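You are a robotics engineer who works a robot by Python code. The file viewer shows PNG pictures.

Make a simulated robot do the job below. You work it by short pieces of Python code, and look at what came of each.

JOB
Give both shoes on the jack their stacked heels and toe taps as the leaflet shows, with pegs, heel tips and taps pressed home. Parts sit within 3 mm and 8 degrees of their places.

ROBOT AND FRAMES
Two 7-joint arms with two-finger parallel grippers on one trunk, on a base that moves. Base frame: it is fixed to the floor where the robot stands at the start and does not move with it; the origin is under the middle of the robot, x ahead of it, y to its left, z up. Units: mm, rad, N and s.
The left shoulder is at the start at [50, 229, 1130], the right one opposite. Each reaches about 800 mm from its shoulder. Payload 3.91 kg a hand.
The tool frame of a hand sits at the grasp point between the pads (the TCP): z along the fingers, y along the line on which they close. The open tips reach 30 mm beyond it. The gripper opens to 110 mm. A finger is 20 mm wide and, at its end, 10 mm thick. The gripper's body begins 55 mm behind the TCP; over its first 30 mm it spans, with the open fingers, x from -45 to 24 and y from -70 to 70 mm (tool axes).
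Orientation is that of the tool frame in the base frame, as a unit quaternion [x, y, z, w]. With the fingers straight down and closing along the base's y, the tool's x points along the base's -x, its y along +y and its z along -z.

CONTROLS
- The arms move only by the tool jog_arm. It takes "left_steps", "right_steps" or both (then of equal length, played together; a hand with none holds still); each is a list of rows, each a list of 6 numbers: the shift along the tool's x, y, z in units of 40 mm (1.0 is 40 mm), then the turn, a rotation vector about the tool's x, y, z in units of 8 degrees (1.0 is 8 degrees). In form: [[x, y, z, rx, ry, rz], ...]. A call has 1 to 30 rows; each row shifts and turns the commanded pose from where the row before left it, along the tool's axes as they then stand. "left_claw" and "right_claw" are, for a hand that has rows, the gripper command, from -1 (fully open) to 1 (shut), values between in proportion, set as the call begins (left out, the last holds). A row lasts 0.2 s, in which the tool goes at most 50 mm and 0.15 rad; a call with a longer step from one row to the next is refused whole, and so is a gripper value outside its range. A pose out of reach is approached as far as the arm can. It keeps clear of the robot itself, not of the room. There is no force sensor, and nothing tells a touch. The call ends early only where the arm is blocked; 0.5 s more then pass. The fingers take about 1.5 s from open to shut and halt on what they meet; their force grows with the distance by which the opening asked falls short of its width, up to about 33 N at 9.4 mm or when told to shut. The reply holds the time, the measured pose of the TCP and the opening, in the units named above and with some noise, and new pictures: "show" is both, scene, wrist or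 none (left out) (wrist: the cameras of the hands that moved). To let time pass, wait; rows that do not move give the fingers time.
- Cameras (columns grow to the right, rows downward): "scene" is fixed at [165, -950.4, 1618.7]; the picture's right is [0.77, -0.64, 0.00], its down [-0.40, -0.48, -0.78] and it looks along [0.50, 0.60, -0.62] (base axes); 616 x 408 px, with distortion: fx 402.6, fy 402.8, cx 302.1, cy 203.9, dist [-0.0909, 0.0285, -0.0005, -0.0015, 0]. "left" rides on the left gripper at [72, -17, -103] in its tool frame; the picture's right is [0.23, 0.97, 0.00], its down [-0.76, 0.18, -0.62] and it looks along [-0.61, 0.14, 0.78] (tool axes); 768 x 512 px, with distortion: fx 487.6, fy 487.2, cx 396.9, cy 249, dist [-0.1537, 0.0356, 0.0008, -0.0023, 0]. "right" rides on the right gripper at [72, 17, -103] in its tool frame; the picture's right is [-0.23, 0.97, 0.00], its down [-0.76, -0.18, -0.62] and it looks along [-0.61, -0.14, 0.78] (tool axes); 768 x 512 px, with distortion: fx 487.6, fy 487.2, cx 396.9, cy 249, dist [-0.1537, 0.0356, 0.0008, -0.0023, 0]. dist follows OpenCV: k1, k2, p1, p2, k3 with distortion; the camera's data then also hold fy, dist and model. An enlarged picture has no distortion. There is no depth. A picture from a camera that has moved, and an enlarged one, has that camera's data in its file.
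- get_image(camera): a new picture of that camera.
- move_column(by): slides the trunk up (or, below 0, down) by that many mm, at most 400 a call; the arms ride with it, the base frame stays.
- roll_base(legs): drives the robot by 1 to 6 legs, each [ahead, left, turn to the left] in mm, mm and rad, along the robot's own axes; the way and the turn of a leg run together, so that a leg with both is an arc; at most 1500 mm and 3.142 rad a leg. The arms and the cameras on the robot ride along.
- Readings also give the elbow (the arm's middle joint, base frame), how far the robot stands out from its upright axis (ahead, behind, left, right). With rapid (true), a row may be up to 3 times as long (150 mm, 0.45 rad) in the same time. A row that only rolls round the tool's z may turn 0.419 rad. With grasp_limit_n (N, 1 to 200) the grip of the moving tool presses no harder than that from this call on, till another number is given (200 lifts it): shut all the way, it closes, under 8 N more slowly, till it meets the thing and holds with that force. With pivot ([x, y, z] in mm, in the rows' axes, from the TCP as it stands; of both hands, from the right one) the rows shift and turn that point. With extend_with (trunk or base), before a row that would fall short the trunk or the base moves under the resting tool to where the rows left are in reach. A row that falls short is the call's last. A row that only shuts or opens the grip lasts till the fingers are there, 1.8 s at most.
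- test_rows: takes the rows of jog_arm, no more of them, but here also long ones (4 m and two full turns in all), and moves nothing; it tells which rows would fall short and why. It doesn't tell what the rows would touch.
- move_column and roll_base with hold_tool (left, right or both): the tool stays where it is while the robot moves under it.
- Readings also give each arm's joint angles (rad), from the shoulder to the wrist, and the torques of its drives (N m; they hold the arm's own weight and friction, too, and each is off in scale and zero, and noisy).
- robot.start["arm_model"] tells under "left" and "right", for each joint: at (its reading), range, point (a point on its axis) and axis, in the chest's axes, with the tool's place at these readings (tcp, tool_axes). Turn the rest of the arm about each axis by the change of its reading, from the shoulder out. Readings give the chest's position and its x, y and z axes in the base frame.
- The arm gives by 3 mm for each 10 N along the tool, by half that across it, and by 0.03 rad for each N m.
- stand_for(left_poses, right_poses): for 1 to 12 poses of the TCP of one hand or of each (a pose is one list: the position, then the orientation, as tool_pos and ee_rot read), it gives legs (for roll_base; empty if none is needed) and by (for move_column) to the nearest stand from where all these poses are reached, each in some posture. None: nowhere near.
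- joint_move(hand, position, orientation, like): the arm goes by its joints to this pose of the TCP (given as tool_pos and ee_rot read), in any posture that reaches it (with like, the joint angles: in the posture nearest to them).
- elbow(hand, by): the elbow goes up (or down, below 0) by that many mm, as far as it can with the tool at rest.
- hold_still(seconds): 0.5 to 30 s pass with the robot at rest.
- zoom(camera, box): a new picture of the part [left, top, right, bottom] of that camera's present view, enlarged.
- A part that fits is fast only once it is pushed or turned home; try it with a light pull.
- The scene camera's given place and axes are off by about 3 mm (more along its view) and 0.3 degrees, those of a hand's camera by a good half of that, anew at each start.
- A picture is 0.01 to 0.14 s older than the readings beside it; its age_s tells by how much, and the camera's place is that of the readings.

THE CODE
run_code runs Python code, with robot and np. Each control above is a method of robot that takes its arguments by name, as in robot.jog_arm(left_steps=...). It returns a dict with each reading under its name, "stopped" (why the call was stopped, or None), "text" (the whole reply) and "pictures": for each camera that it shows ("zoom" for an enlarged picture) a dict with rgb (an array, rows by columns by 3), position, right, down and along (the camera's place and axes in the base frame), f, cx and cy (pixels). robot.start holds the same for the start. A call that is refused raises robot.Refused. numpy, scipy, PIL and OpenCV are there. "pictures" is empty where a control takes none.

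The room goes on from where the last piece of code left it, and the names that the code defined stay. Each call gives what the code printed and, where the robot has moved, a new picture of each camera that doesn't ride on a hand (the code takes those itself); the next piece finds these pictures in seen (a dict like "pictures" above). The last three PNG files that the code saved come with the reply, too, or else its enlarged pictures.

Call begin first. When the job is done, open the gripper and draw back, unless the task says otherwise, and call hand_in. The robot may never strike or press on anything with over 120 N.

Request:
begin()

```text
The code runs in /workdir/runs/start0.
t: 0.0
left_tool_pos: [352.2, 13.8, 1168.7]
left_ee_rot: [0.0, 1.0, 0.0, -0.001]
left_grip_width: 109.9
left_joint angles: [1.983, 0.276, -1.286, 1.682, -1.108, 1.894, -1.6]
left_joint torques: [8.68, -0.25, 7.59, -2.38, 0.02, -0.02, 0.04]
left_elbow: [327.0, 292.0, 1256.1]
right_tool_pos: [340.5, -386.7, 1000.7]
right_ee_rot: [0.0, 1.0, 0.0, 0.0]
right_grip_width: 109.9
right_joint angles: [-0.075, 1.827, 0.134, 2.107, 1.82, -1.489, 0.553]
right_joint torques: [5.72, 9.36, 5.06, -1.46, 0.07, 0.1, -0.03]
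right_elbow: [76.0, -527.4, 1207.9]
trunk travel left (down, up): [-350.0, 153.0]
robot x, y, heading: [-0.5, 0.0, 0.0]
stands out: [403.0, 295.0, 355.0, 598.0]
chest position: [0.2, -0.5, 1130.1]
chest axes: [[1.0, 0.0, 0.0], [0.0, 1.0, 0.0], [0.0, 0.0, 1.0]]
at 0 s; pictures: scene
```

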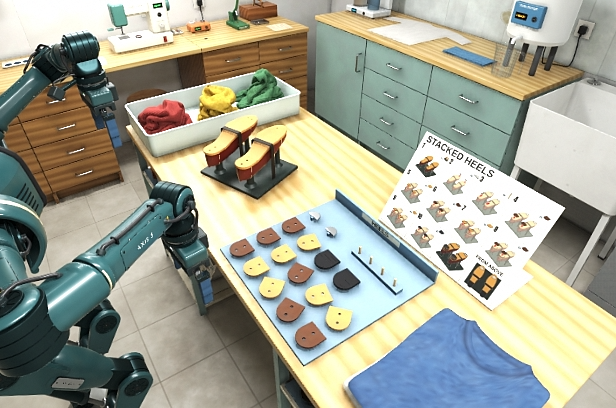

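```python
from PIL import Image
import cv2, json
print(robot.start.keys())
print(robot.start["arm_model"])
def sv(p,name):
    Image.fromarray(np.asarray(p['rgb']).astype(np.uint8)).save(name)
r=robot.zoom(camera="scene",box=[370,120,570,315]); print(r['text']); sv(r['pictures']['zoom'],'a.png')
print({k:v for k,v in r['pictures']['zoom'].items() if k!='rgb'})
r=robot.zoom(camera="scene",box=[210,180,450,370]); sv(r['pictures']['zoom'],'b.png')
r=robot.zoom(camera="scene",box=[190,100,310,205]); sv(r['pictures']['zoom'],'c.png')
```

```text
dict_keys(['stopped', 'text', 't', 'left_tool_pos', 'left_ee_rot', 'left_grip_width', 'left_joint angles', 'left_joint torques', 'left_elbow', 'right_tool_pos', 'right_ee_rot', 'right_grip_width', 'right_joint angles', 'right_joint torques', 'right_elbow', 'trunk travel left (down, up)', 'robot x, y, heading', 'stands out', 'chest position', 'chest axes', 'pictures', 'arm_model'])
{'left': {'at': [1.98234, 0.27559, -1.28578, 1.6818, -1.10881, 1.89333, -1.59994], 'range': [[-1.15192, 2.96706], [-0.40143, 2.56563], [-2.56563, 2.56563], [0.03491, 2.51327], [-2.86234, 2.86234], [-2.00713, 2.00713], [-3.00197, 3.00197]], 'point': [[50.0, 164.6, 0.0], [50.0, 229.0, 0.0], [132.0, 254.3, 35.8], [325.9, 294.9, 126.6], [346.5, 207.2, 165.5], [352.3, 13.9, 230.2], [352.3, 13.8, 175.2]], 'axis': [[0.0, -1.0, 0.0], [-0.4, 0.0, 0.9165], [-0.8819, -0.2721, -0.3849], [0.454, -0.2706, -0.8489], [-0.0284, 0.9479, -0.3173], [0.9996, 0.0299, 0.0], [0.0, 0.0003, 1.0]], 'slides': [False, False, False, False, False, False, False], 'tcp': [352.3, 13.8, 40.2], 'tool_axes': [[-1.0, -0.0008, 0.0], [-0.0008, 1.0, -0.0003], [0.0, -0.0003, -1.0]]}, 'right': {'at': [-0.0754, 1.82719, 0.13526, 2.10696, 1.82003, -1.48911, 0.5524], 'range': [[-1.15192, 2.96706], [-0.40143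, 2.56563], [-2.56563, 2.56563], [0.03491, 2.51327], [-2.86234, 2.86234], [-2.00713, 2.00713], [-3.00197, 3.00197]], 'point': [[50.0, -164.6, 0.0], [50.0, -229.0, 0.0], [51.8, -319.0, 23.5], [75.9, -528.2, 79.5], [167.8, -494.2, 76.6], [340.8, -387.4, 60.0], [340.8, -387.4, 5.0]], 'axis': [[0.0, -1.0, 0.0], [-0.9972, 0.0, 0.0753], [0.0191, -0.9673, 0.2529], [-0.0623, 0.2513, 0.9659], [0.8481, 0.5235, -0.0815], [0.5252, -0.851, -0.0001], [0.0, 0.0001, -1.0]], 'slides': [False, False, False, False, False, False, False], 'tcp': [340.8, -387.4, -130.0], 'tool_axes': [[-1.0, -0.0006, 0.0], [-0.0006, 1.0, 0.0001], [0.0, 0.0001, -1.0]]}}
2.01 times; it has an f, cx and cy of its own
{'position': array([ 165. , -950.4, 1618.7]), 'right': array([ 0.7656, -0.6433,  0.    ]), 'down': array([-0.4019, -0.4783, -0.7809]), 'along': array([ 0.5024,  0.5978, -0.6247]), 'f': 811.1, 'cx': -43.7, 'cy': 176.0, 'age_s': 0.069}
at 0 s; pictures: a.png, b.png, c.png
```

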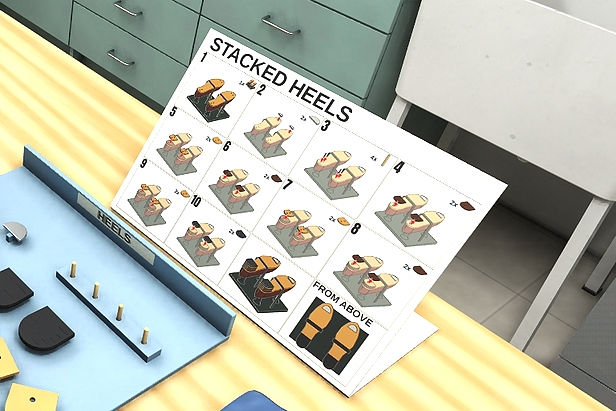

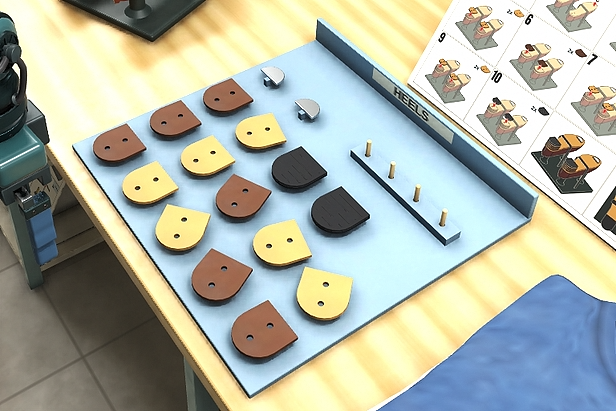

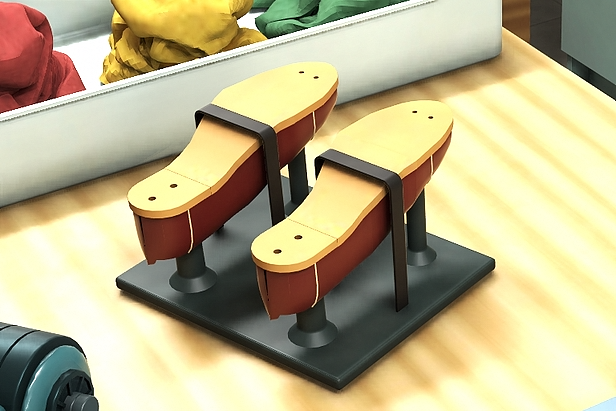

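```python
r=robot.zoom(camera="scene",box=[410,140,500,215]); sv(r['pictures']['zoom'],'a.png')
r=robot.zoom(camera="scene",box=[470,165,560,255]); sv(r['pictures']['zoom'],'b.png')
r=robot.zoom(camera="scene",box=[380,185,480,265]); sv(r['pictures']['zoom'],'c.png')
```

```text
at 0 s; pictures: a.png, b.png, c.png
```

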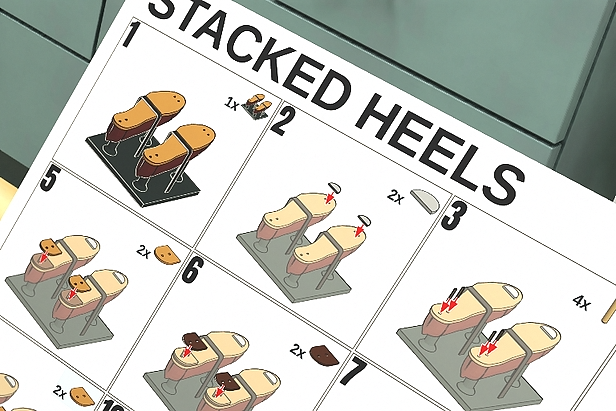

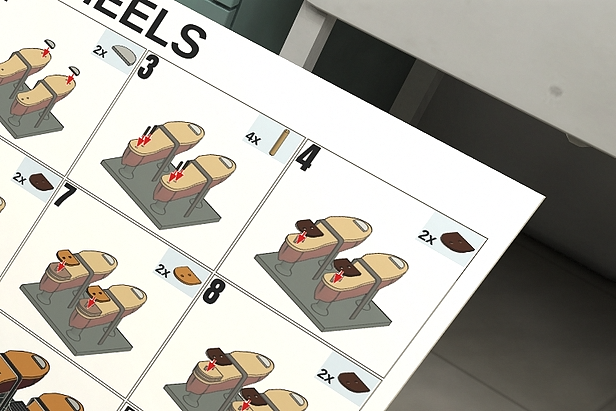

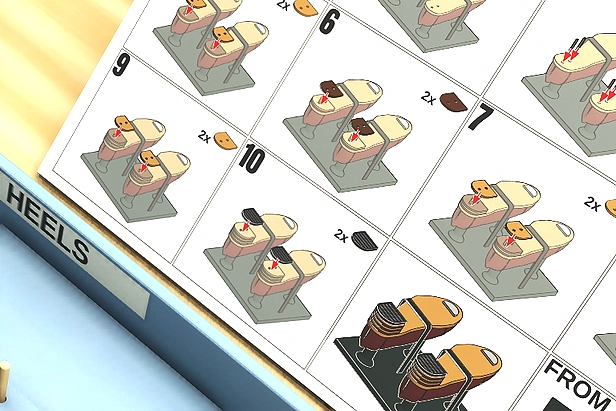

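```python
r=robot.zoom(camera="scene",box=[425,225,525,310]); sv(r['pictures']['zoom'],'a.png')
r=robot.get_image(camera="left"); sv(r['pictures']['left'],'b.png'); print(r['text']); print({k:v for k,v in r['pictures']['left'].items() if k!='rgb'})
r=robot.get_image(camera="right"); sv(r['pictures']['right'],'c.png'); print({k:v for k,v in r['pictures']['right'].items() if k!='rgb'})
```

```text
taken
{'position': array([ 279. ,   -3.1, 1274.6]), 'right': array([-0.2278,  0.9737, -0.0014]), 'down': array([0.7613, 0.1791, 0.6232]), 'along': array([ 0.6071,  0.1409, -0.782 ]), 'f': 487.6, 'cx': 396.9, 'cy': 249.0, 'fy': 487.2, 'dist': array([-0.1537,  0.0356,  0.0008, -0.0023,  0.    ]), 'model': 'radial', 'age_s': 0.03}
{'position': array([ 268. , -369.3, 1103.6]), 'right': array([ 0.2261,  0.9741, -0.    ]), 'down': array([ 0.7613, -0.1766,  0.6238]), 'along': array([ 0.6077, -0.141 , -0.7816]), 'f': 487.6, 'cx': 396.9, 'cy': 249.0, 'fy': 487.2, 'dist': array([-0.1537,  0.0356,  0.0008, -0.0023,  0.    ]), 'model': 'radial', 'age_s': 0.046}
at 0 s; pictures: a.png, b.png, c.png
```

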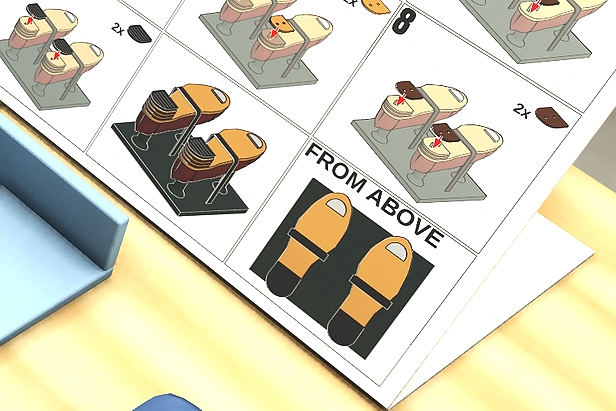

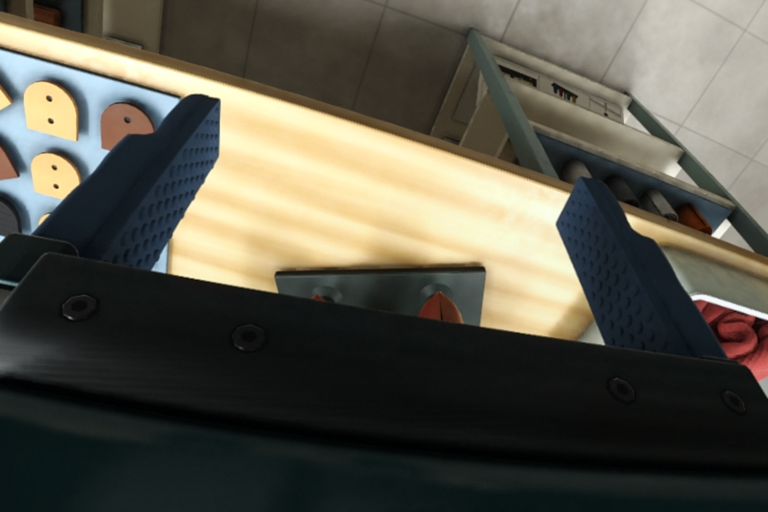

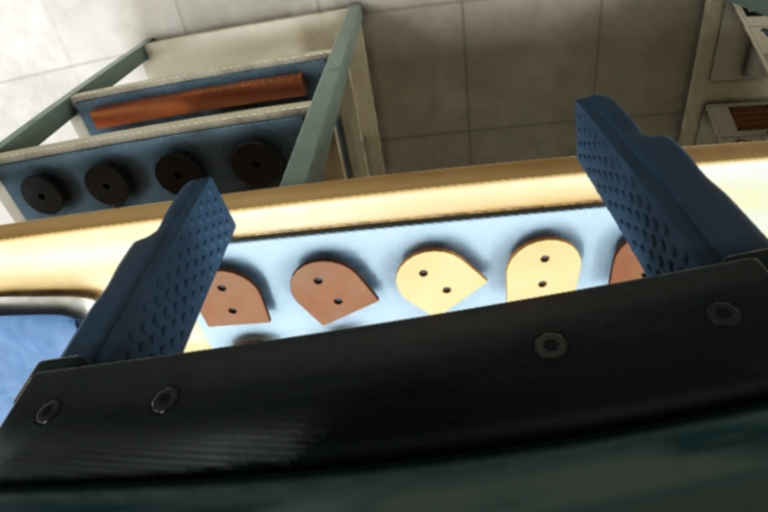

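```python
from scipy.spatial.transform import Rotation as Rot
from scipy.optimize import least_squares
import time
np.set_printoptions(precision=2,suppress=True,linewidth=150)
def Kof(p):
    return np.array([[p['f'],0,p['cx']],[0,p.get('fy',p['f']),p['cy']],[0,0,1.]])
def Dof(p):
    d=p.get('dist',None)
    return np.zeros(5) if d is None else np.array(d,float)
def Rof(p):
    M=np.array([p['right'],p['down'],p['along']],float).T
    u,s,vt=np.linalg.svd(M); return u@vt
def ray(p,uv):
    uv=np.array(uv,float).reshape(-1,1,2)
    n=cv2.undistortPointsIter(uv,Kof(p),Dof(p),None,None,(cv2.TERM_CRITERIA_COUNT|cv2.TERM_CRITERIA_EPS,50,1e-9)).reshape(-1,2)
    d=np.c_[n,np.ones(len(n))]@Rof(p).T
    return d/np.linalg.norm(d,axis=1)[:,None]
def onz(p,uv,z):
    d=ray(p,uv); o=np.array(p['position'],float)
    t=(z-o[2])/d[:,2]
    return (o+d*t[:,None]).squeeze()
def proj(p,X):
    X=np.array(X,float).reshape(-1,3)
    Xc=(X-np.array(p['position']))@Rof(p)
    uv,_=cv2.projectPoints(Xc,np.zeros(3),np.zeros(3),Kof(p),Dof(p))
    return uv.reshape(-1,2).squeeze()
def tri(obs):
    A=np.zeros((3,3));b=np.zeros(3)
    for p,uv in obs:
        d=ray(p,uv)[0];M=np.eye(3)-np.outer(d,d);A+=M;b+=M@np.array(p['position'])
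    X=np.linalg.solve(A,b)
    return X,[float(np.linalg.norm(np.cross(ray(p,uv)[0],X-np.array(p['position'])))) for p,uv in obs]
rs=[]
for i in range(6):
    r=robot.hold_still(seconds=0.5); print(r['t'],r['left_tool_pos'],r['left_ee_rot'],r['right_tool_pos'],r['right_ee_rot'],r['chest position'],r['robot x, y, heading'],r['right_grip_width'])
for i in range(4):
    r=robot.get_image(camera='right'); p=r['pictures']['right']; print(p['position'],p['along'].tolist(),p['right'].tolist())
print(r.keys())
S=robot.start['pictures']['scene']; R0=p
L0=robot.get_image(camera='left')['pictures']['left']
Z=robot.zoom(camera="scene",box=[210,180,450,370])['pictures']['zoom']
print(tri([(R0,(318,281)),(Z,(212,282))]))
print(tri([(R0,(423,273)),(Z,(174,237))]))
print(tri([(R0,(543,284)),(Z,(155,180))]))
Z2=robot.zoom(camera="scene",box=[190,100,310,205])['pictures']['zoom']
print(tri([(L0,(276,272)),(Z2,(340,382))]))
print(tri([(L0,(485,268)),(Z2,(116,279))]))
```

```text
0.5 [352.1, 13.8, 1168.7] [0.0, 1.0, 0.0, -0.001] [340.5, -386.8, 1000.6] [0.0, 1.0, 0.0, 0.0] [0.2, -0.5, 1130.1] [-0.5, 0.0, 0.0] 109.9
1.0 [352.1, 13.8, 1168.7] [0.0, 1.0, 0.0, -0.001] [340.5, -386.7, 1000.7] [0.0, 1.0, 0.0, 0.0] [0.2, -0.5, 1130.1] [-0.5, 0.0, 0.0] 109.9
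1.5 [352.2, 13.8, 1168.7] [0.0, 1.0, 0.0, -0.001] [340.5, -386.7, 1000.7] [0.0, 1.0, 0.0, 0.0] [0.2, -0.5, 1130.1] [-0.5, 0.0, 0.0] 109.9
2.0 [352.2, 13.8, 1168.7] [0.0, 1.0, 0.0, -0.001] [340.5, -386.7, 1000.7] [0.0, 1.0, 0.0, 0.0] [0.2, -0.5, 1130.1] [-0.5, 0.0, 0.0] 109.9
2.5 [352.2, 13.8, 1168.7] [0.0, 1.0, 0.0, -0.001] [340.5, -386.7, 1000.7] [0.0, 1.0, 0.0, 0.0] [0.2, -0.5, 1130.1] [-0.5, 0.0, 0.0] 109.9
3.1 [352.2, 13.8, 1168.7] [0.0, 1.0, 0.0, -0.001] [340.5, -386.7, 1000.7] [0.0, 1.0, 0.0, 0.0] [0.2, -0.5, 1130.1] [-0.5, 0.0, 0.0] 109.9
[ 268.  -369.3 1103.6] [0.6077, -0.141, -0.7816] [0.226, 0.9741, -0.0]
[ 268.  -369.3 1103.6] [0.6077, -0.141, -0.7816] [0.226, 0.9741, -0.0]
[ 268.  -369.3 1103.6] [0.6077, -0.141, -0.7816] [0.226, 0.9741, -0.0]
[ 268.  -369.3 1103.6] [0.6077, -0.141, -0.7816] [0.226, 0.9741, -0.0]
dict_keys(['stopped', 'text', 'taken', 'pictures'])
(array([ 504.39, -485.49,  826.11]), [2.929286883004201, 2.9292868830043526])
(array([ 512.1 , -405.27,  825.45]), [0.4696362034278111, 0.4696362034278681])
(array([ 548.97, -314.24,  821.72]), [0.5013008584815815, 0.5013008584814023])
(array([719.74, -60.99, 808.79]), [5.191276778037758, 5.191276778037769])
(array([650.4 , 198.2 , 810.03]), [5.049283680262501, 5.049283680262516])
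at 3 s; pictures: scene, 022_zoom.png, 023_zoom.png
```

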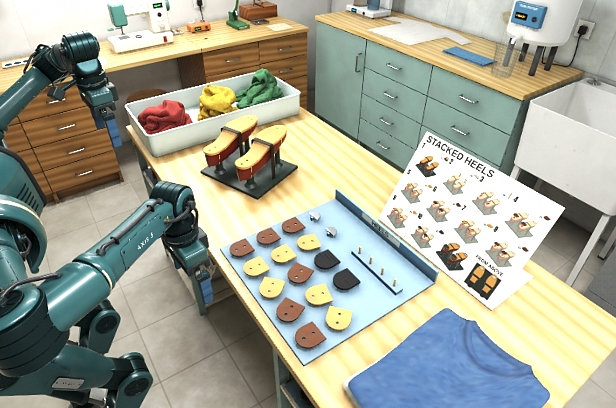

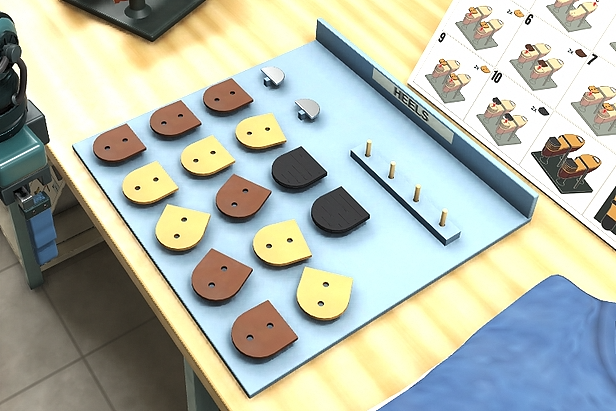

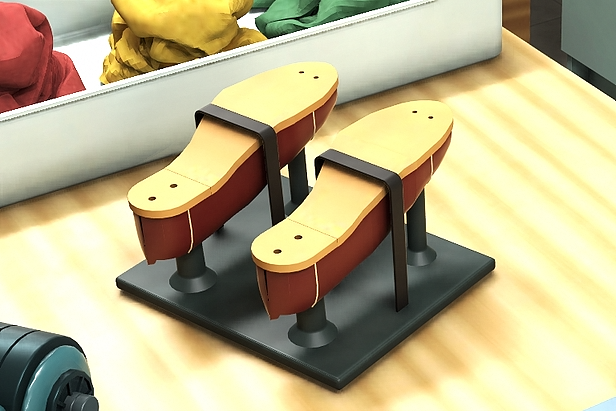

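```python
for n,uv in dict(c1=(340,382),c2=(116,279),c3=(495,262)).items(): print(n,onz(Z2,uv,820))
for z in (900,920,940):
    print(z,[onz(Z2,uv,z) for uv in [(152,198),(173,186),(277,251),(298,237),(301,73),(316,78),(414,112),(431,117)]])
for n,uv in dict(t1=(73,145),t2=(250,395),t3=(530,218),t4=(316,38)).items(): print(n,onz(Z,uv,815))
for n,uv in dict(tap1=(273,75),tap2=(307,107),b1=(299,168),b2=(340,210),p1=(368,154),p4=(442,224)).items(): print(n,onz(Z,uv,828))
for uv in [(380,218),(491,309),(530,274)]: print(onz(S,uv,810))
```

```text
c1 [718.18 -68.81 820.  ]
c2 [650.11 189.31 820.  ]
c3 [933.51 -12.04 820.  ]
900 [array([688.97, 169.09, 900.  ]), array([713.87, 175.22, 900.  ]), array([726.32,  25.35, 900.  ]), array([752.19,  32.22, 900.  ]), array([926.6 , 286.12, 900.  ]), array([931.96, 267.3 , 900.  ]), array([963.93, 147.01, 900.  ]), array([970.35, 128.44, 900.  ])]
920 [array([674.39, 137.93, 920.  ]), array([698.6 , 143.89, 920.  ]), array([710.7,  -1.8, 920. ]), array([735.85,   4.88, 920.  ]), array([905.41, 251.71, 920.  ]), array([910.62, 233.41, 920.  ]), array([941.7 , 116.47, 920.  ]), array([947.94,  98.42, 920.  ])]
940 [array([659.81, 106.78, 940.  ]), array([683.32, 112.57, 940.  ]), array([695.08, -28.95, 940.  ]), array([719.51, -22.47, 940.  ]), array([884.22, 217.3 , 940.  ]), array([889.28, 199.52, 940.  ]), array([919.47,  85.93, 940.  ]), array([925.53,  68.4 , 940.  ])]
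t1 [ 505.3  -186.65  815.  ]
t2 [ 457.36 -608.45  815.  ]
t3 [ 866.22 -653.1   815.  ]
t4 [ 914.38 -226.49  815.  ]
tap1 [ 794.51 -261.35  828.  ]
tap2 [ 785.24 -342.65  828.  ]
b1 [ 698.65 -419.86  828.  ]
b2 [ 689.43 -502.66  828.  ]
p1 [ 783.97 -459.2   828.  ]
p4 [ 767.   -596.04  828.  ]
[ 954.93 -384.99  810.  ]
[ 905.69 -796.2   810.  ]
[1093.08 -807.58  810.  ]
at 3 s; pictures: none, as the robot has not moved
```

```python
def Rdown(yaw_deg):
    return Rot.from_euler('z',yaw_deg,degrees=True)*Rot.from_quat([0,1,0,0])
def P(x,y,z,yaw=0): return [x,y,z]+Rdown(yaw).as_quat().tolist()
print(robot.stand_for(right_poses=[P(794,-261,830),P(785,-342,830),P(905,245,930,15),P(945,107,930,15)])['text'])
print(robot.stand_for(right_poses=[P(767,-596,830),P(784,-459,830),P(686,141,930,15),P(720,0,930,15)])['text'])
print(robot.stand_for(right_poses=[P(689,-502,830),P(510,-570,830),P(540,-230,830),P(686,141,930,15),P(720,0,930,15)])['text'])
r=robot.zoom(camera="scene",box=[0,200,310,408]); sv(r['pictures']['zoom'],'a.png')
r=robot.zoom(camera="scene",box=[300,200,360,245]); sv(r['pictures']['zoom'],'b.png')
r=robot.zoom(camera="scene",box=[280,235,420,330]); sv(r['pictures']['zoom'],'c.png')
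```

```text
legs: [[225.0, 75.0, 0.0], [0.0, 0.0, 1.047]]
by: 0.0
legs: [[300.0, -75.0, 0.0], [0.0, 0.0, 0.262]]
by: 0.0
legs: [[225.0, 0.0, 0.0], [0.0, 0.0, 0.262]]
by: 0.0
at 3 s; pictures: scene, a.png, b.png, c.png
```

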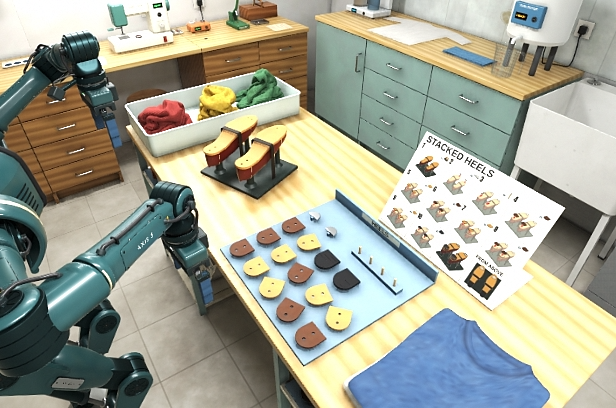

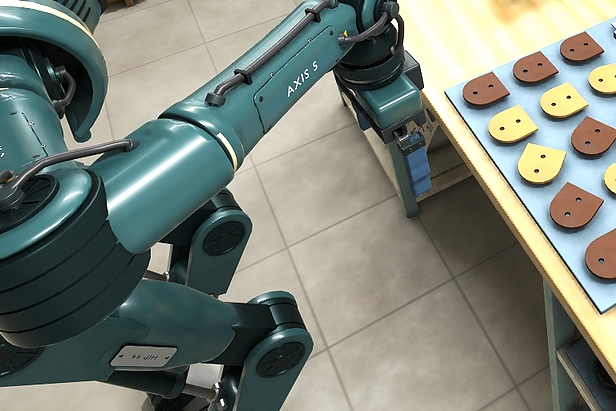

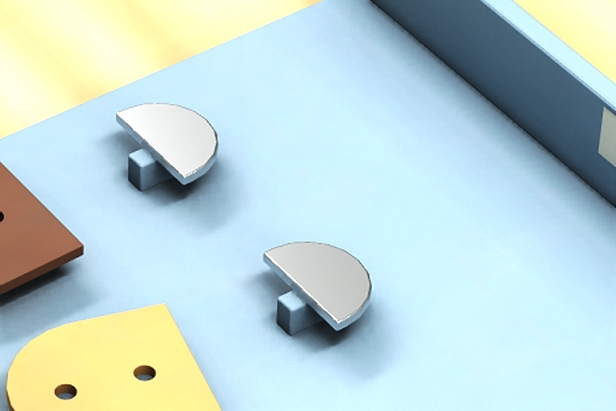

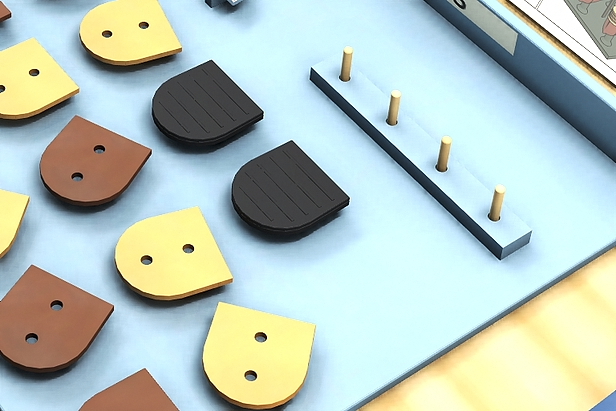

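```python
print('leg floor',onz(S,(203,314),0))
for uv in [(127,126),(215,255),(270,342),(318,406)]: print('edge',onz(S,uv,810))
print(onz(R0,(352,5),0), onz(R0,(290,175),810),onz(R0,(560,160),810), onz(R0,(150,42),0))
print(onz(L0,(470,32),0))
last={}
def upd(r):
    for k in r:
        if k not in('pictures','text'): last[k]=r[k]
    return r
upd(robot.hold_still(seconds=0.5))
def meas(h='right'):
    return np.array(last[h+'_tool_pos'],float),Rot.from_quat(last[h+'_ee_rot'])
cmd={'left':(np.array([352.3,13.8,1170.3]),Rdown(0)),'right':(np.array([340.8,-387.4,1000.1]),Rdown(0))}
def rows_to(p0,r0,p1,r1,step=30.,astep=6.):
    d=np.array(p1,float)-p0; rv=(r0.inv()*r1).as_rotvec()
    n=int(max(1,np.ceil(np.linalg.norm(d)/step-1e-6),np.ceil(np.degrees(np.linalg.norm(rv))/astep-1e-6)))
    rows=[];r=r0
    for i in range(n):
        rows.append(list(r.inv().apply(d/n)/40)+list(np.degrees(rv/n)/8))
        r=r*Rot.from_rotvec(rv/n)
    return [[float(x) for x in row] for row in rows]
p,r=meas()
rows=rows_to(p,r,p+[0,0,60],r)
out=upd(robot.jog_arm(right_steps=rows)); print(out['text'])
out=upd(robot.jog_arm(right_steps=[[0]*6])); print(out['right_tool_pos'],out['right_ee_rot'])
out=upd(robot.jog_arm(right_steps=[[0]*6])); print(out['right_tool_pos'],out['right_ee_rot'])
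out=upd(robot.jog_arm(right_steps=[[0]*6])); print(out['right_tool_pos'],out['right_ee_rot'])
```

```text
leg floor [551.45 254.14  -0.  ]
edge [581.55 726.72 810.  ]
edge [ 482.87 -194.91  810.  ]
edge [ 437.2  -513.58  810.  ]
edge [ 423.   -693.43  810.  ]
[ 455.74 -510.4     0.  ] [ 415.51 -479.56  810.  ] [ 445.31 -295.28  810.  ] [ 411.61 -977.8     0.  ]
[540.54 247.12   0.  ]
t: 4.4
left_tool_pos: [352.1, 13.9, 1168.7]
left_ee_rot: [0.0, 1.0, 0.0, -0.001]
left_grip_width: 109.9
left_joint angles: [1.983, 0.276, -1.286, 1.682, -1.108, 1.894, -1.6]
left_joint torques: [8.92, -0.17, 7.6, -2.32, 0.06, 0.0, 0.04]
left_elbow: [327.0, 292.0, 1256.1]
right_tool_pos: [341.4, -385.5, 1059.4]
right_ee_rot: [0.0, 1.0, 0.0, 0.0]
right_grip_width: 109.9
right_joint angles: [-0.019, 1.909, 0.223, 2.047, 1.963, -1.587, 0.52]
right_joint torques: [6.22, 9.14, 5.04, -2.21, -0.04, 0.07, -0.04]
right_elbow: [72.0, -520.7, 1235.7]
right joints allow a turn about the tool's z of: [2.793, -3.491]
trunk travel left (down, up): [-350.0, 153.0]
robot x, y, heading: [-0.5, 0.0, 0.0]
stands out: [403.0, 295.0, 355.0, 591.0]
chest position: [0.2, -0.5, 1130.1]
chest axes: [[1.0, 0.0, 0.0], [0.0, 1.0, 0.0], [0.0, 0.0, 1.0]]
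[341.4, -385.7, 1059.2] [0.0, 1.0, 0.0, 0.0]
[341.4, -385.8, 1059.3] [0.0, 1.0, 0.0, 0.0]
[341.4, -385.8, 1059.2] [0.0, 1.0, 0.0, 0.0]
at 5 s; pictures: scene
```

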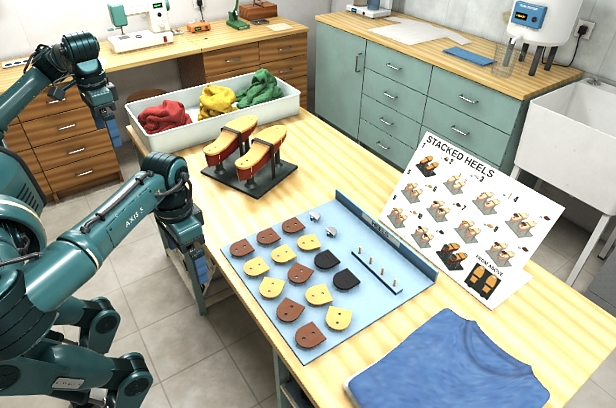

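```python
def ony(p,uv,y):
    d=ray(p,uv)[0];o=np.array(p['position']);return o+d*(y-o[1])/d[1]
for y in (-140,-180,-220): print('R knee',ony(S,(142,381),y),ony(S,(156,378),y+40), 'hip plate',ony(S,(72,384),y))
for y in (40,80,120): print('L knee',ony(S,(113,320),y))
AM=robot.start['arm_model']
def fk(h,q):
    m=AM[h];Rm=np.eye(3);t=np.zeros(3);pts=[]
    for i in range(7):
        a=np.array(m['axis'][i]);a/=np.linalg.norm(a);pt=np.array(m['point'][i])
        pts.append(Rm@pt+t)
        Ri=Rot.from_rotvec(a*(q[i]-m['at'][i])).as_matrix()
        t=t+Rm@(pt-Ri@pt);Rm=Rm@Ri
    return Rm@np.array(m['tcp'])+t, Rm@np.array(m['tool_axes']).T, pts
def ik(h,p,r,base,q0=None,cz=1130):
    Rb=Rot.from_euler('z',base[2],degrees=True)
    pl=Rb.inv().apply(np.array(p)-[base[0],base[1],cz]);rl=Rb.inv()*r
    rg=np.array(AM[h]['range']);q0=np.array(AM[h]['at'] if q0 is None else q0)
    def f(q):
        a,b,_=fk(h,q);return np.r_[(a-pl),300*(Rot.from_matrix(b).inv()*rl).as_rotvec(),0.5*(q-q0)]
    s=least_squares(f,np.clip(q0,rg[:,0]+.02,rg[:,1]-.02),bounds=(rg[:,0]+.01,rg[:,1]-.01))
    return s.x,np.linalg.norm(s.fun[:6])
print(fk('right',last['right_joint angles'])[0]+[0.2,-0.5,1130.1])
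for base in [(200,0,30),(230,0,45),(260,-30,30),(140,-10,30)]:
    print(base)
    for n,p,y in [('tap1',(794,-261,850),-6),('tap2',(785,-342,850),-6),('toeL',(908,242,960),15),('toeR',(945,107,960),15),('peg4',(767,-596,870),-6),('heelL',(686,141,1000),15),('heelR',(723,0,960),15),('near',(535,-235,850),-6),('near2',(505,-560,850),-6),('tip',(689,-503,850),-6)]:
        q,e=ik('right',p,Rdown(y),base);print('  ',n,q,round(e,1))
```

```text
R knee [ 173.99 -140.    387.89] [ 217.81 -100.    296.43] hip plate [  14.22 -140.    560.57]
R knee [ 173.55 -180.    448.64] [ 215.32 -140.    358.63] hip plate [  21.66 -180.    612.8 ]
R knee [ 173.1 -220.   509.4] [ 212.84 -180.    420.82] hip plate [  29.11 -220.    665.03]
L knee [184.5   40.   512.28]
L knee [185.29  80.   467.59]
L knee [186.07 120.   422.91]
[ 340.89 -387.19 1058.89]
(200, 0, 30)
   tap1 [ 0.18  1.33 -0.23  1.6   1.33 -1.53  0.71] 0.0
   tap2 [-0.46  1.36  0.38  1.53  1.39 -1.48  0.51] 0.0
   toeL [-1.14  2.56  0.97  1.31  1.99 -1.06  0.84] 175.9
   toeR [-1.14  2.56  0.83  1.11  2.11 -1.15  0.59] 104.2
   peg4 [-0.13  1.66 -0.58  0.63  2.22 -1.25 -0.44] 0.0
   heelL [-1.14  2.56  1.19  1.68  1.91 -1.36  1.26] 25.6
   heelR [-0.79  2.46  0.55  1.83  2.1  -1.05  0.95] 0.0
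   near [ 0.17  2.07 -0.99  2.5   1.27 -0.71  1.38] 18.6
   near2 [-0.58  2.16 -1.59  1.74  1.03  0.71  1.29] 0.0
   tip [ 0.3   2.02 -1.28  1.49  2.3  -0.79 -0.13] 0.0
(230, 0, 45)
   tap1 [ 0.14  2.1  -1.07  1.84  2.08 -0.66  0.56] 0.0
   tap2 [ 0.32  2.12 -1.36  1.73  2.24 -0.66  0.23] 0.0
   toeL [-1.14  2.56  0.79  1.09  2.14 -1.21  0.81] 59.2
   toeR [-1.14  2.51  0.56  0.89  2.34 -1.28  0.48] 0.0
   peg4 [ 1.43  2.04 -1.98  0.73  2.03 -1.27 -0.5 ] 0.0
   heelL [-0.65  2.53  0.55  1.94  2.2  -1.06  1.3 ] 0.0
   heelR [-0.36  1.99  0.23  2.16  1.83 -1.23  1.19] 0.0
   near [ 1.17  2.53 -2.06  2.5   1.25 -0.89  0.86] 45.5
   near2 [-1.14  1.73 -1.64  1.62  1.52  1.22  1.01] 0.0
   tip [ 1.04  2.34 -1.95  1.53  2.09 -0.87 -0.19] 0.0
(260, -30, 30)
   tap1 [-0.25  1.64 -0.1   1.88  1.53 -1.22  0.95] 0.0
   tap2 [-0.01  1.94 -0.65  1.83  1.84 -0.86  0.67] 0.0
   toeL [-1.14  2.56  1.03  1.43  1.95 -1.06  0.97] 175.3
   toeR [-1.14  2.56  0.91  1.25  2.04 -1.17  0.75] 90.7
   peg4 [ 0.32  1.94 -1.3   1.17  2.41 -0.96 -0.35] 0.0
   heelL [-1.14  2.56  1.25  1.85  1.89 -1.33  1.44] 49.8
   heelR [-0.76  2.55  0.59  1.98  2.09 -0.98  1.16] 0.0
   near [-0.5   2.24 -0.58  2.5   1.04 -0.39  1.81] 69.0
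   near2 [-0.42  2.17 -1.76  1.94  1.15  0.63  1.01] 0.0
   tip [-0.99  0.79  1.18  1.78  1.19 -1.69  0.12] 0.0
(140, -10, 30)
   tap1 [ 0.58  1.11 -0.41  1.3   1.15 -1.67  0.55] 0.0
   tap2 [ 0.38  1.26 -0.3   1.24  1.27 -1.57  0.4 ] 0.0
   toeL [-1.14  2.56  0.94  1.23  2.02 -1.01  0.75] 211.4
   toeR [-1.14  2.56  0.8   1.04  2.14 -1.09  0.51] 147.2
   peg4 [ 1.07  1.27 -0.57  0.13  1.04 -1.47 -0.56] 14.8
   heelL [-1.14  2.56  1.14  1.52  1.93 -1.34  1.09] 43.6
   heelR [-0.91  2.52  0.58  1.55  2.17 -1.1   0.77] 0.0
   near [ 0.04  2.03 -0.74  2.4   1.4  -0.78  1.34] 0.0
   near2 [ 0.75  2.24 -1.78  1.67  2.18 -0.73 -0.28] 0.0
   tip [ 0.11  1.89 -0.98  1.28  2.25 -0.92 -0.08] 0.0
at 5 s; pictures: none, as the robot has not moved
```

```python
qm=[1.6,0.5,0.9,1.5,1.0,-1.6,1.2]
def ikm(h,p,r,base,cz=1130):
    best=None
    for q0 in [qm,[1.0,1.0,0.2,1.5,1.2,-1.6,0.8],AM[h]['at']]:
        q,e=ik(h,p,r,base,q0,cz)
        if e<1: return q,e
        if best is None or e<best[1]: best=(q,e)
    return best
for base in [(230,0,15),(200,0,30),(270,50,30)]:
    print(base)
    for n,p,y in [('tap1',(794,-261,850),-6),('tap2',(785,-342,850),-6),('toeL',(908,242,960),15),('toeR',(945,107,960),15),('peg4',(767,-596,870),-6),('heelL',(686,141,1000),15),('heelR',(723,0,960),15),('near',(535,-235,850),-6),('near2',(505,-560,850),-6),('tip',(689,-503,850),-6)]:
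        q,e=ikm('right',p,Rdown(y),base);print('  ',n,q,round(e,1))
```

```text
(230, 0, 15)
   tap1 [ 0.56  0.67 -0.17  1.53  0.73 -1.99  0.49] 0.0
   tap2 [ 0.46  0.78 -0.02  1.49  0.76 -1.96  0.32] 0.0
   toeL [ 1.56 -0.35 -1.06  0.13  1.05 -1.45  0.46] 97.8
   toeR [ 1.56 -0.16 -0.98  0.13  0.98 -1.53  0.27] 62.0
   peg4 [ 0.66  1.03  0.17  0.74  0.62 -1.76 -0.41] 0.0
   heelL [ 1.35  0.06 -1.06  1.37  1.23 -2.    1.18] 0.0
   heelR [ 1.18  0.47 -0.97  1.67  1.23 -2.    1.03] 0.0
   near [-0.87  1.57  0.42  2.5   1.22 -1.31  1.34] 9.4
   near2 [ 1.26  2.22 -1.78  1.85  1.64 -1.08 -0.04] 0.0
   tip [ 0.01  0.84  0.61  1.53  0.72 -1.99 -0.1 ] 0.0
(200, 0, 30)
   tap1 [ 0.21  0.81  0.28  1.6   0.76 -2.    0.44] 0.0
   tap2 [ 0.09  0.83  0.52  1.53  0.71 -2.    0.21] 0.0
   toeL [ 1.56 -0.07 -0.94  0.13  0.93 -1.52  0.44] 66.2
   toeR [ 1.54  0.1  -0.39  0.13  0.4  -1.6   0.21] 33.5
   peg4 [ 0.2   1.18  0.8   0.63  0.52 -1.73 -0.54] 0.0
   heelL [ 1.33  0.44 -1.03  1.58  1.33 -2.    1.29] 0.0
   heelR [ 1.04  0.82 -0.8   1.83  1.3  -2.    1.07] 0.0
   near [ 1.15  1.97 -1.72  2.5   1.25 -1.12  1.21] 18.6
   near2 [ 1.54  2.56 -1.86  1.74  1.54 -1.26 -0.18] 0.0
   tip [-0.3   0.79  1.1   1.49  0.67 -2.   -0.23] 0.0
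(270, 50, 30)
   tap1 [-0.19  0.82  0.59  1.84  0.88 -2.    0.44] 0.0
   tap2 [-0.28  0.8   0.82  1.72  0.83 -2.    0.17] 0.0
   toeL [ 1.39 -0.08 -0.24  0.45  0.23 -1.82  0.44] 0.0
   toeR [ 1.21  0.32 -0.45  0.9   0.59 -2.    0.4 ] 0.0
   peg4 [-0.1   1.13  1.25  0.71  0.4  -1.78 -0.71] 0.0
   heelL [ 1.3   0.59 -1.04  1.95  1.49 -2.    1.55] 0.0
   heelR [ 0.87  1.01 -0.67  2.17  1.42 -2.    1.23] 0.0
   near [ 1.71  2.56 -2.13  2.5   1.18 -1.4   0.64] 44.0
   near2 [ 1.19  2.56 -2.02  1.61  1.94 -0.92 -0.52] 0.0
   tip [-0.49  0.7   1.34  1.52  0.7  -2.   -0.39] 0.0
at 5 s; pictures: none, as the robot has not moved
```

```python
def jog(h,rows,claw=None,**kw):
    a={h+'_steps':rows}
    if claw is not None: a[h+'_claw']=float(claw)
    out=upd(robot.jog_arm(**a,**kw))
    if out['stopped']: print('STOPPED',out['stopped'])
    return out
def move(p1,r1=None,h='right',step=35.,astep=7.,claw=None,**kw):
    p0,r0=meas(h)
    if r1 is None: r1=r0
    rows=rows_to(p0,r0,p1,r1,step,astep)
    for i in range(0,len(rows),30):
        out=jog(h,rows[i:i+30],claw,**kw)
        if out['stopped']: break
    return out
def err(p1,r1,h='right'):
    p,r=meas(h);return np.array(p1)-p,np.degrees((r1*r.inv()).as_rotvec())
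p,r=meas('left')
rows=rows_to(p,r,[300,400,1130],Rdown(20)); print(robot.test_rows(left_steps=rows)['text'])
out=move([300,400,1130],Rdown(20),'left'); print(out['left_tool_pos'],out['left_joint angles'],out['left_elbow'])
out=upd(robot.roll_base(legs=[[190,0,0],[0,0,0.35]])); print(out['text'])
```

```text
left hand would fall short: row 14 (row 14: joint 1, 6 at its end (1 is at the shoulder); short by 11.0 mm and 0.0 rad; another posture of the arm reaches the last pose; with extend_with the robot looks for a place from which the rows are in reach)
[300.7, 388.3, 1131.3] [2.934, 1.431, -2.344, 2.047, -1.147, 2.011, -2.161] [77.0, 531.7, 1185.7]
t: 11.0
left_tool_pos: [341.9, 467.1, 1132.1]
left_ee_rot: [-0.338, 0.941, 0.001, 0.001]
left_grip_width: 109.9
left_joint angles: [2.932, 1.431, -2.34, 2.046, -1.147, 2.012, -2.161]
left_joint torques: [3.41, -8.18, 6.76, -2.16, 0.03, 0.01, 0.07]
left_elbow: [83.3, 525.5, 1187.8]
right_tool_pos: [645.9, -246.3, 1059.4]
right_ee_rot: [-0.174, 0.985, 0.0, 0.0]
right_grip_width: 109.9
right_joint angles: [-0.023, 1.906, 0.218, 2.051, 1.957, -1.581, 0.524]
right_joint torques: [6.24, 9.04, 4.93, -2.02, 0.01, 0.14, -0.01]
right_elbow: [437.2, -465.7, 1240.2]
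trunk travel left (down, up): [-353.0, 150.0]
robot x, y, heading: [192.9, 1.9, 0.349]
stands out: [388.0, 295.0, 599.0, 591.0]
chest position: [193.1, -0.4, 1132.9]
chest axes: [[0.939, 0.3438, 0.0], [-0.3438, 0.939, 0.0002], [0.0001, -0.0002, 1.0]]
at 11 s; pictures: scene
```

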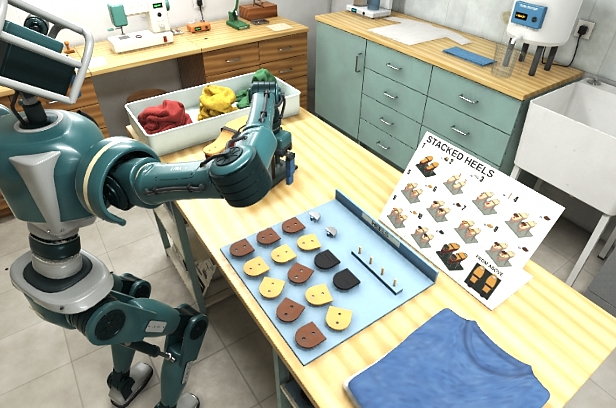

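```python
shots={}
def snap(name=None,h='right',fn=None):
    p=robot.get_image(camera=h)['pictures'][h]
    p=dict(p);p['tcp']=meas(h)
    if name: shots[name]=p
    if fn: sv(p,fn)
    return p
def zm(box,name=None,h='right',fn=None):
    p=dict(robot.zoom(camera=h,box=[int(b) for b in box])['pictures']['zoom'])
    if h!='scene': p['tcp']=meas(h)
    if name: shots[name]=p
    if fn: sv(p,fn)
    return p
def settle(h='right',n=1): return jog(h,[[0.]*6]*n)
move([640,-330,1040],Rdown(-6));settle();print(last['right_tool_pos'],last['right_joint angles']);snap('t1',fn='a.png')
move([620,-520,1040],Rdown(-6));settle();print(last['right_tool_pos'],last['right_joint angles']);snap('t2',fn='b.png')
move([500,-440,1040],Rdown(-6));settle();print(last['right_tool_pos'],last['right_joint angles']);snap('t3',fn='c.png')
```

```text
[639.9, -329.4, 1038.0] [0.539, 1.937, -0.456, 2.012, 1.897, -1.538, 0.71]
[620.1, -520.8, 1039.1] [0.766, 2.122, -0.935, 1.602, 1.962, -1.48, 0.051]
[496.8, -441.0, 1040.3] [1.127, 2.463, -1.112, 2.183, 1.946, -1.508, 0.248]
at 16 s; pictures: scene, a.png, b.png, c.png
```

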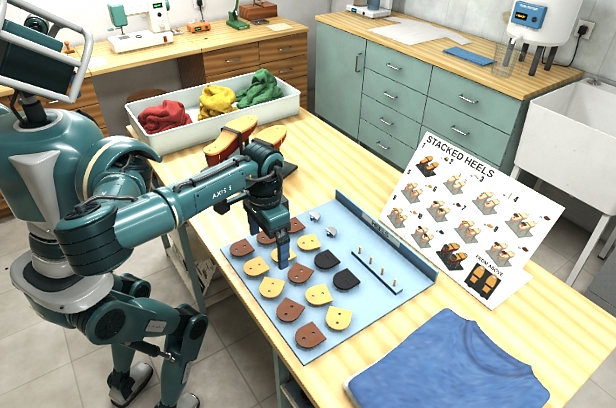

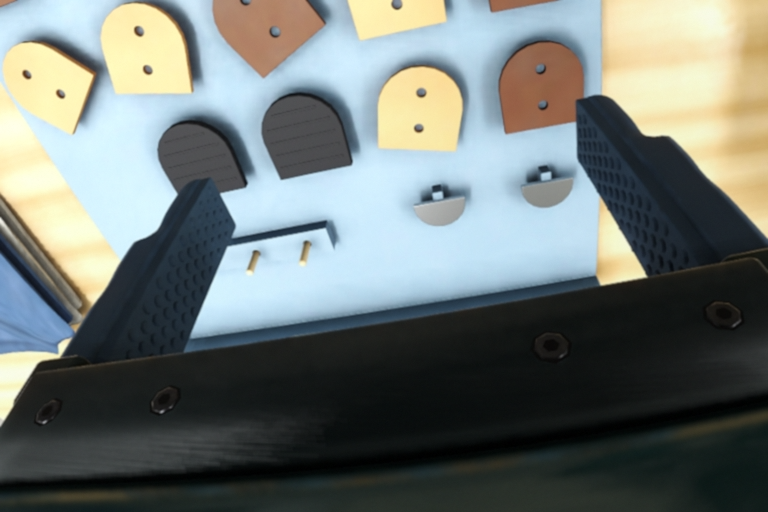

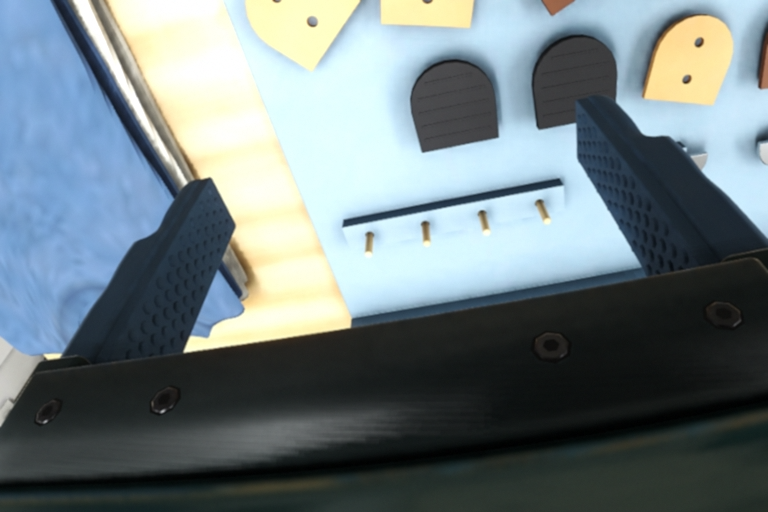

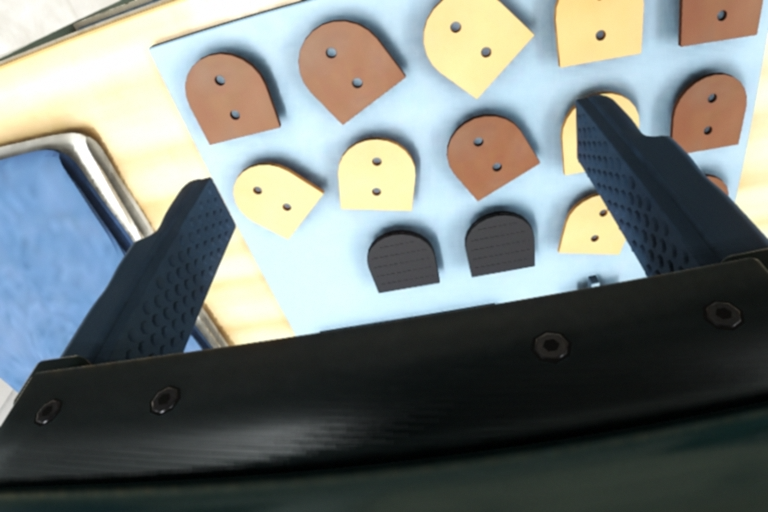

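```python
t1,t2,t3=shots['t1'],shots['t2'],shots['t3']
print(tri([(t1,(418,128)),(t2,(686,79)),(t3,(594,238))]))
print(tri([(t1,(148,69)),(t3,(376,191))]))
print(tri([(t1,(60,93)),(t2,(312,21)),(t3,(286,206))]))
print('peg top',tri([(t1,(302,263)),(t2,(547,221))]),tri([(t1,(250,272)),(t2,(486,232))]))
print('peg base',tri([(t1,(308,244)),(t2,(539,203))]))
print('tip corner',tri([(t1,(281,179)),(t2,(539,129)),(t3,(472,276))]))
print('tray corner',tri([(t1,(596,277)),(Z,(316,38))]))
hl=[(220,80),(235,114),(332,52),(357,82),(456,27),(486,51),(600,35),(721,15),(257,190),(286,206),(376,161),(376,191),(479,142),(496,166),(712,97),(707,130),(604,213),(594,238)]
H0=onz(t3,hl,826);print(H0)
z=zm([312,130,440,215],fn='a.png');print({k:v for k,v in z.items() if k!='rgb'},z['rgb'].shape)
z=zm([430,110,558,195],fn='b.png')
```

```text
(array([ 712.62, -339.73,  822.77]), [1.150847275708867, 0.8480649980969202, 0.4507263972349683])
(array([ 610.03, -498.26,  821.67]), [0.691201776573896, 0.691201776574062])
(array([ 598.23, -569.41,  823.51]), [1.3428420964842787, 0.673846908005065, 0.7067317340658016])
peg top (array([ 782.16, -458.93,  846.88]), [1.063576368994161, 1.0635763689941282]) (array([ 778.46, -505.09,  844.92]), [1.1884707342602727, 1.1884707342602245])
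peg base (array([ 783.95, -458.87,  819.97]), [1.3025265624747508, 1.3025265624748261])
tip corner (array([ 717.34, -448.84,  825.2 ]), [1.310982189492413, 0.79639542901924, 0.5543189750074574])
tray corner (array([ 912.77, -226.98,  813.89]), [1.9533876013884701, 1.953387601388259])
[[ 489.17 -563.92  826.  ]
 [ 514.51 -566.63  826.  ]
 [ 498.9  -485.77  826.  ]
 [ 523.07 -478.17  826.  ]
 [ 509.92 -406.19  826.  ]
 [ 530.68 -391.95  826.  ]
 [ 542.43 -317.93  826.  ]
 [ 551.33 -235.26  826.  ]
 [ 575.2  -582.34  826.  ]
 [ 596.12 -567.89  826.  ]
 [ 582.92 -487.43  826.  ]
 [ 607.01 -496.6   826.  ]
 [ 592.64 -412.36  826.  ]
 [ 615.78 -405.04  826.  ]
 [ 609.17 -241.31  826.  ]
 [ 635.28 -244.66  826.  ]
 [ 686.09 -329.71  826.  ]
 [ 709.44 -340.15  826.  ]]
{'position': array([ 426.9, -416.6, 1142.9]), 'right': array([0.33, 0.94, 0.  ]), 'down': array([ 0.74, -0.26,  0.62]), 'along': array([ 0.59, -0.21, -0.78]), 'f': 2878.4, 'cx': 508.6, 'cy': 712.7, 'age_s': 0.031, 'tcp': (array([ 496.8, -441. , 1040.3]), Rotation.from_matrix(array([[-0.99,  0.11,  0.  ],
                            [ 0.11,  0.99, -0.  ],
                            [-0.  ,  0.  , -1.  ]])))} (512, 768, 3)
at 16 s; pictures: a.png, b.png
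```

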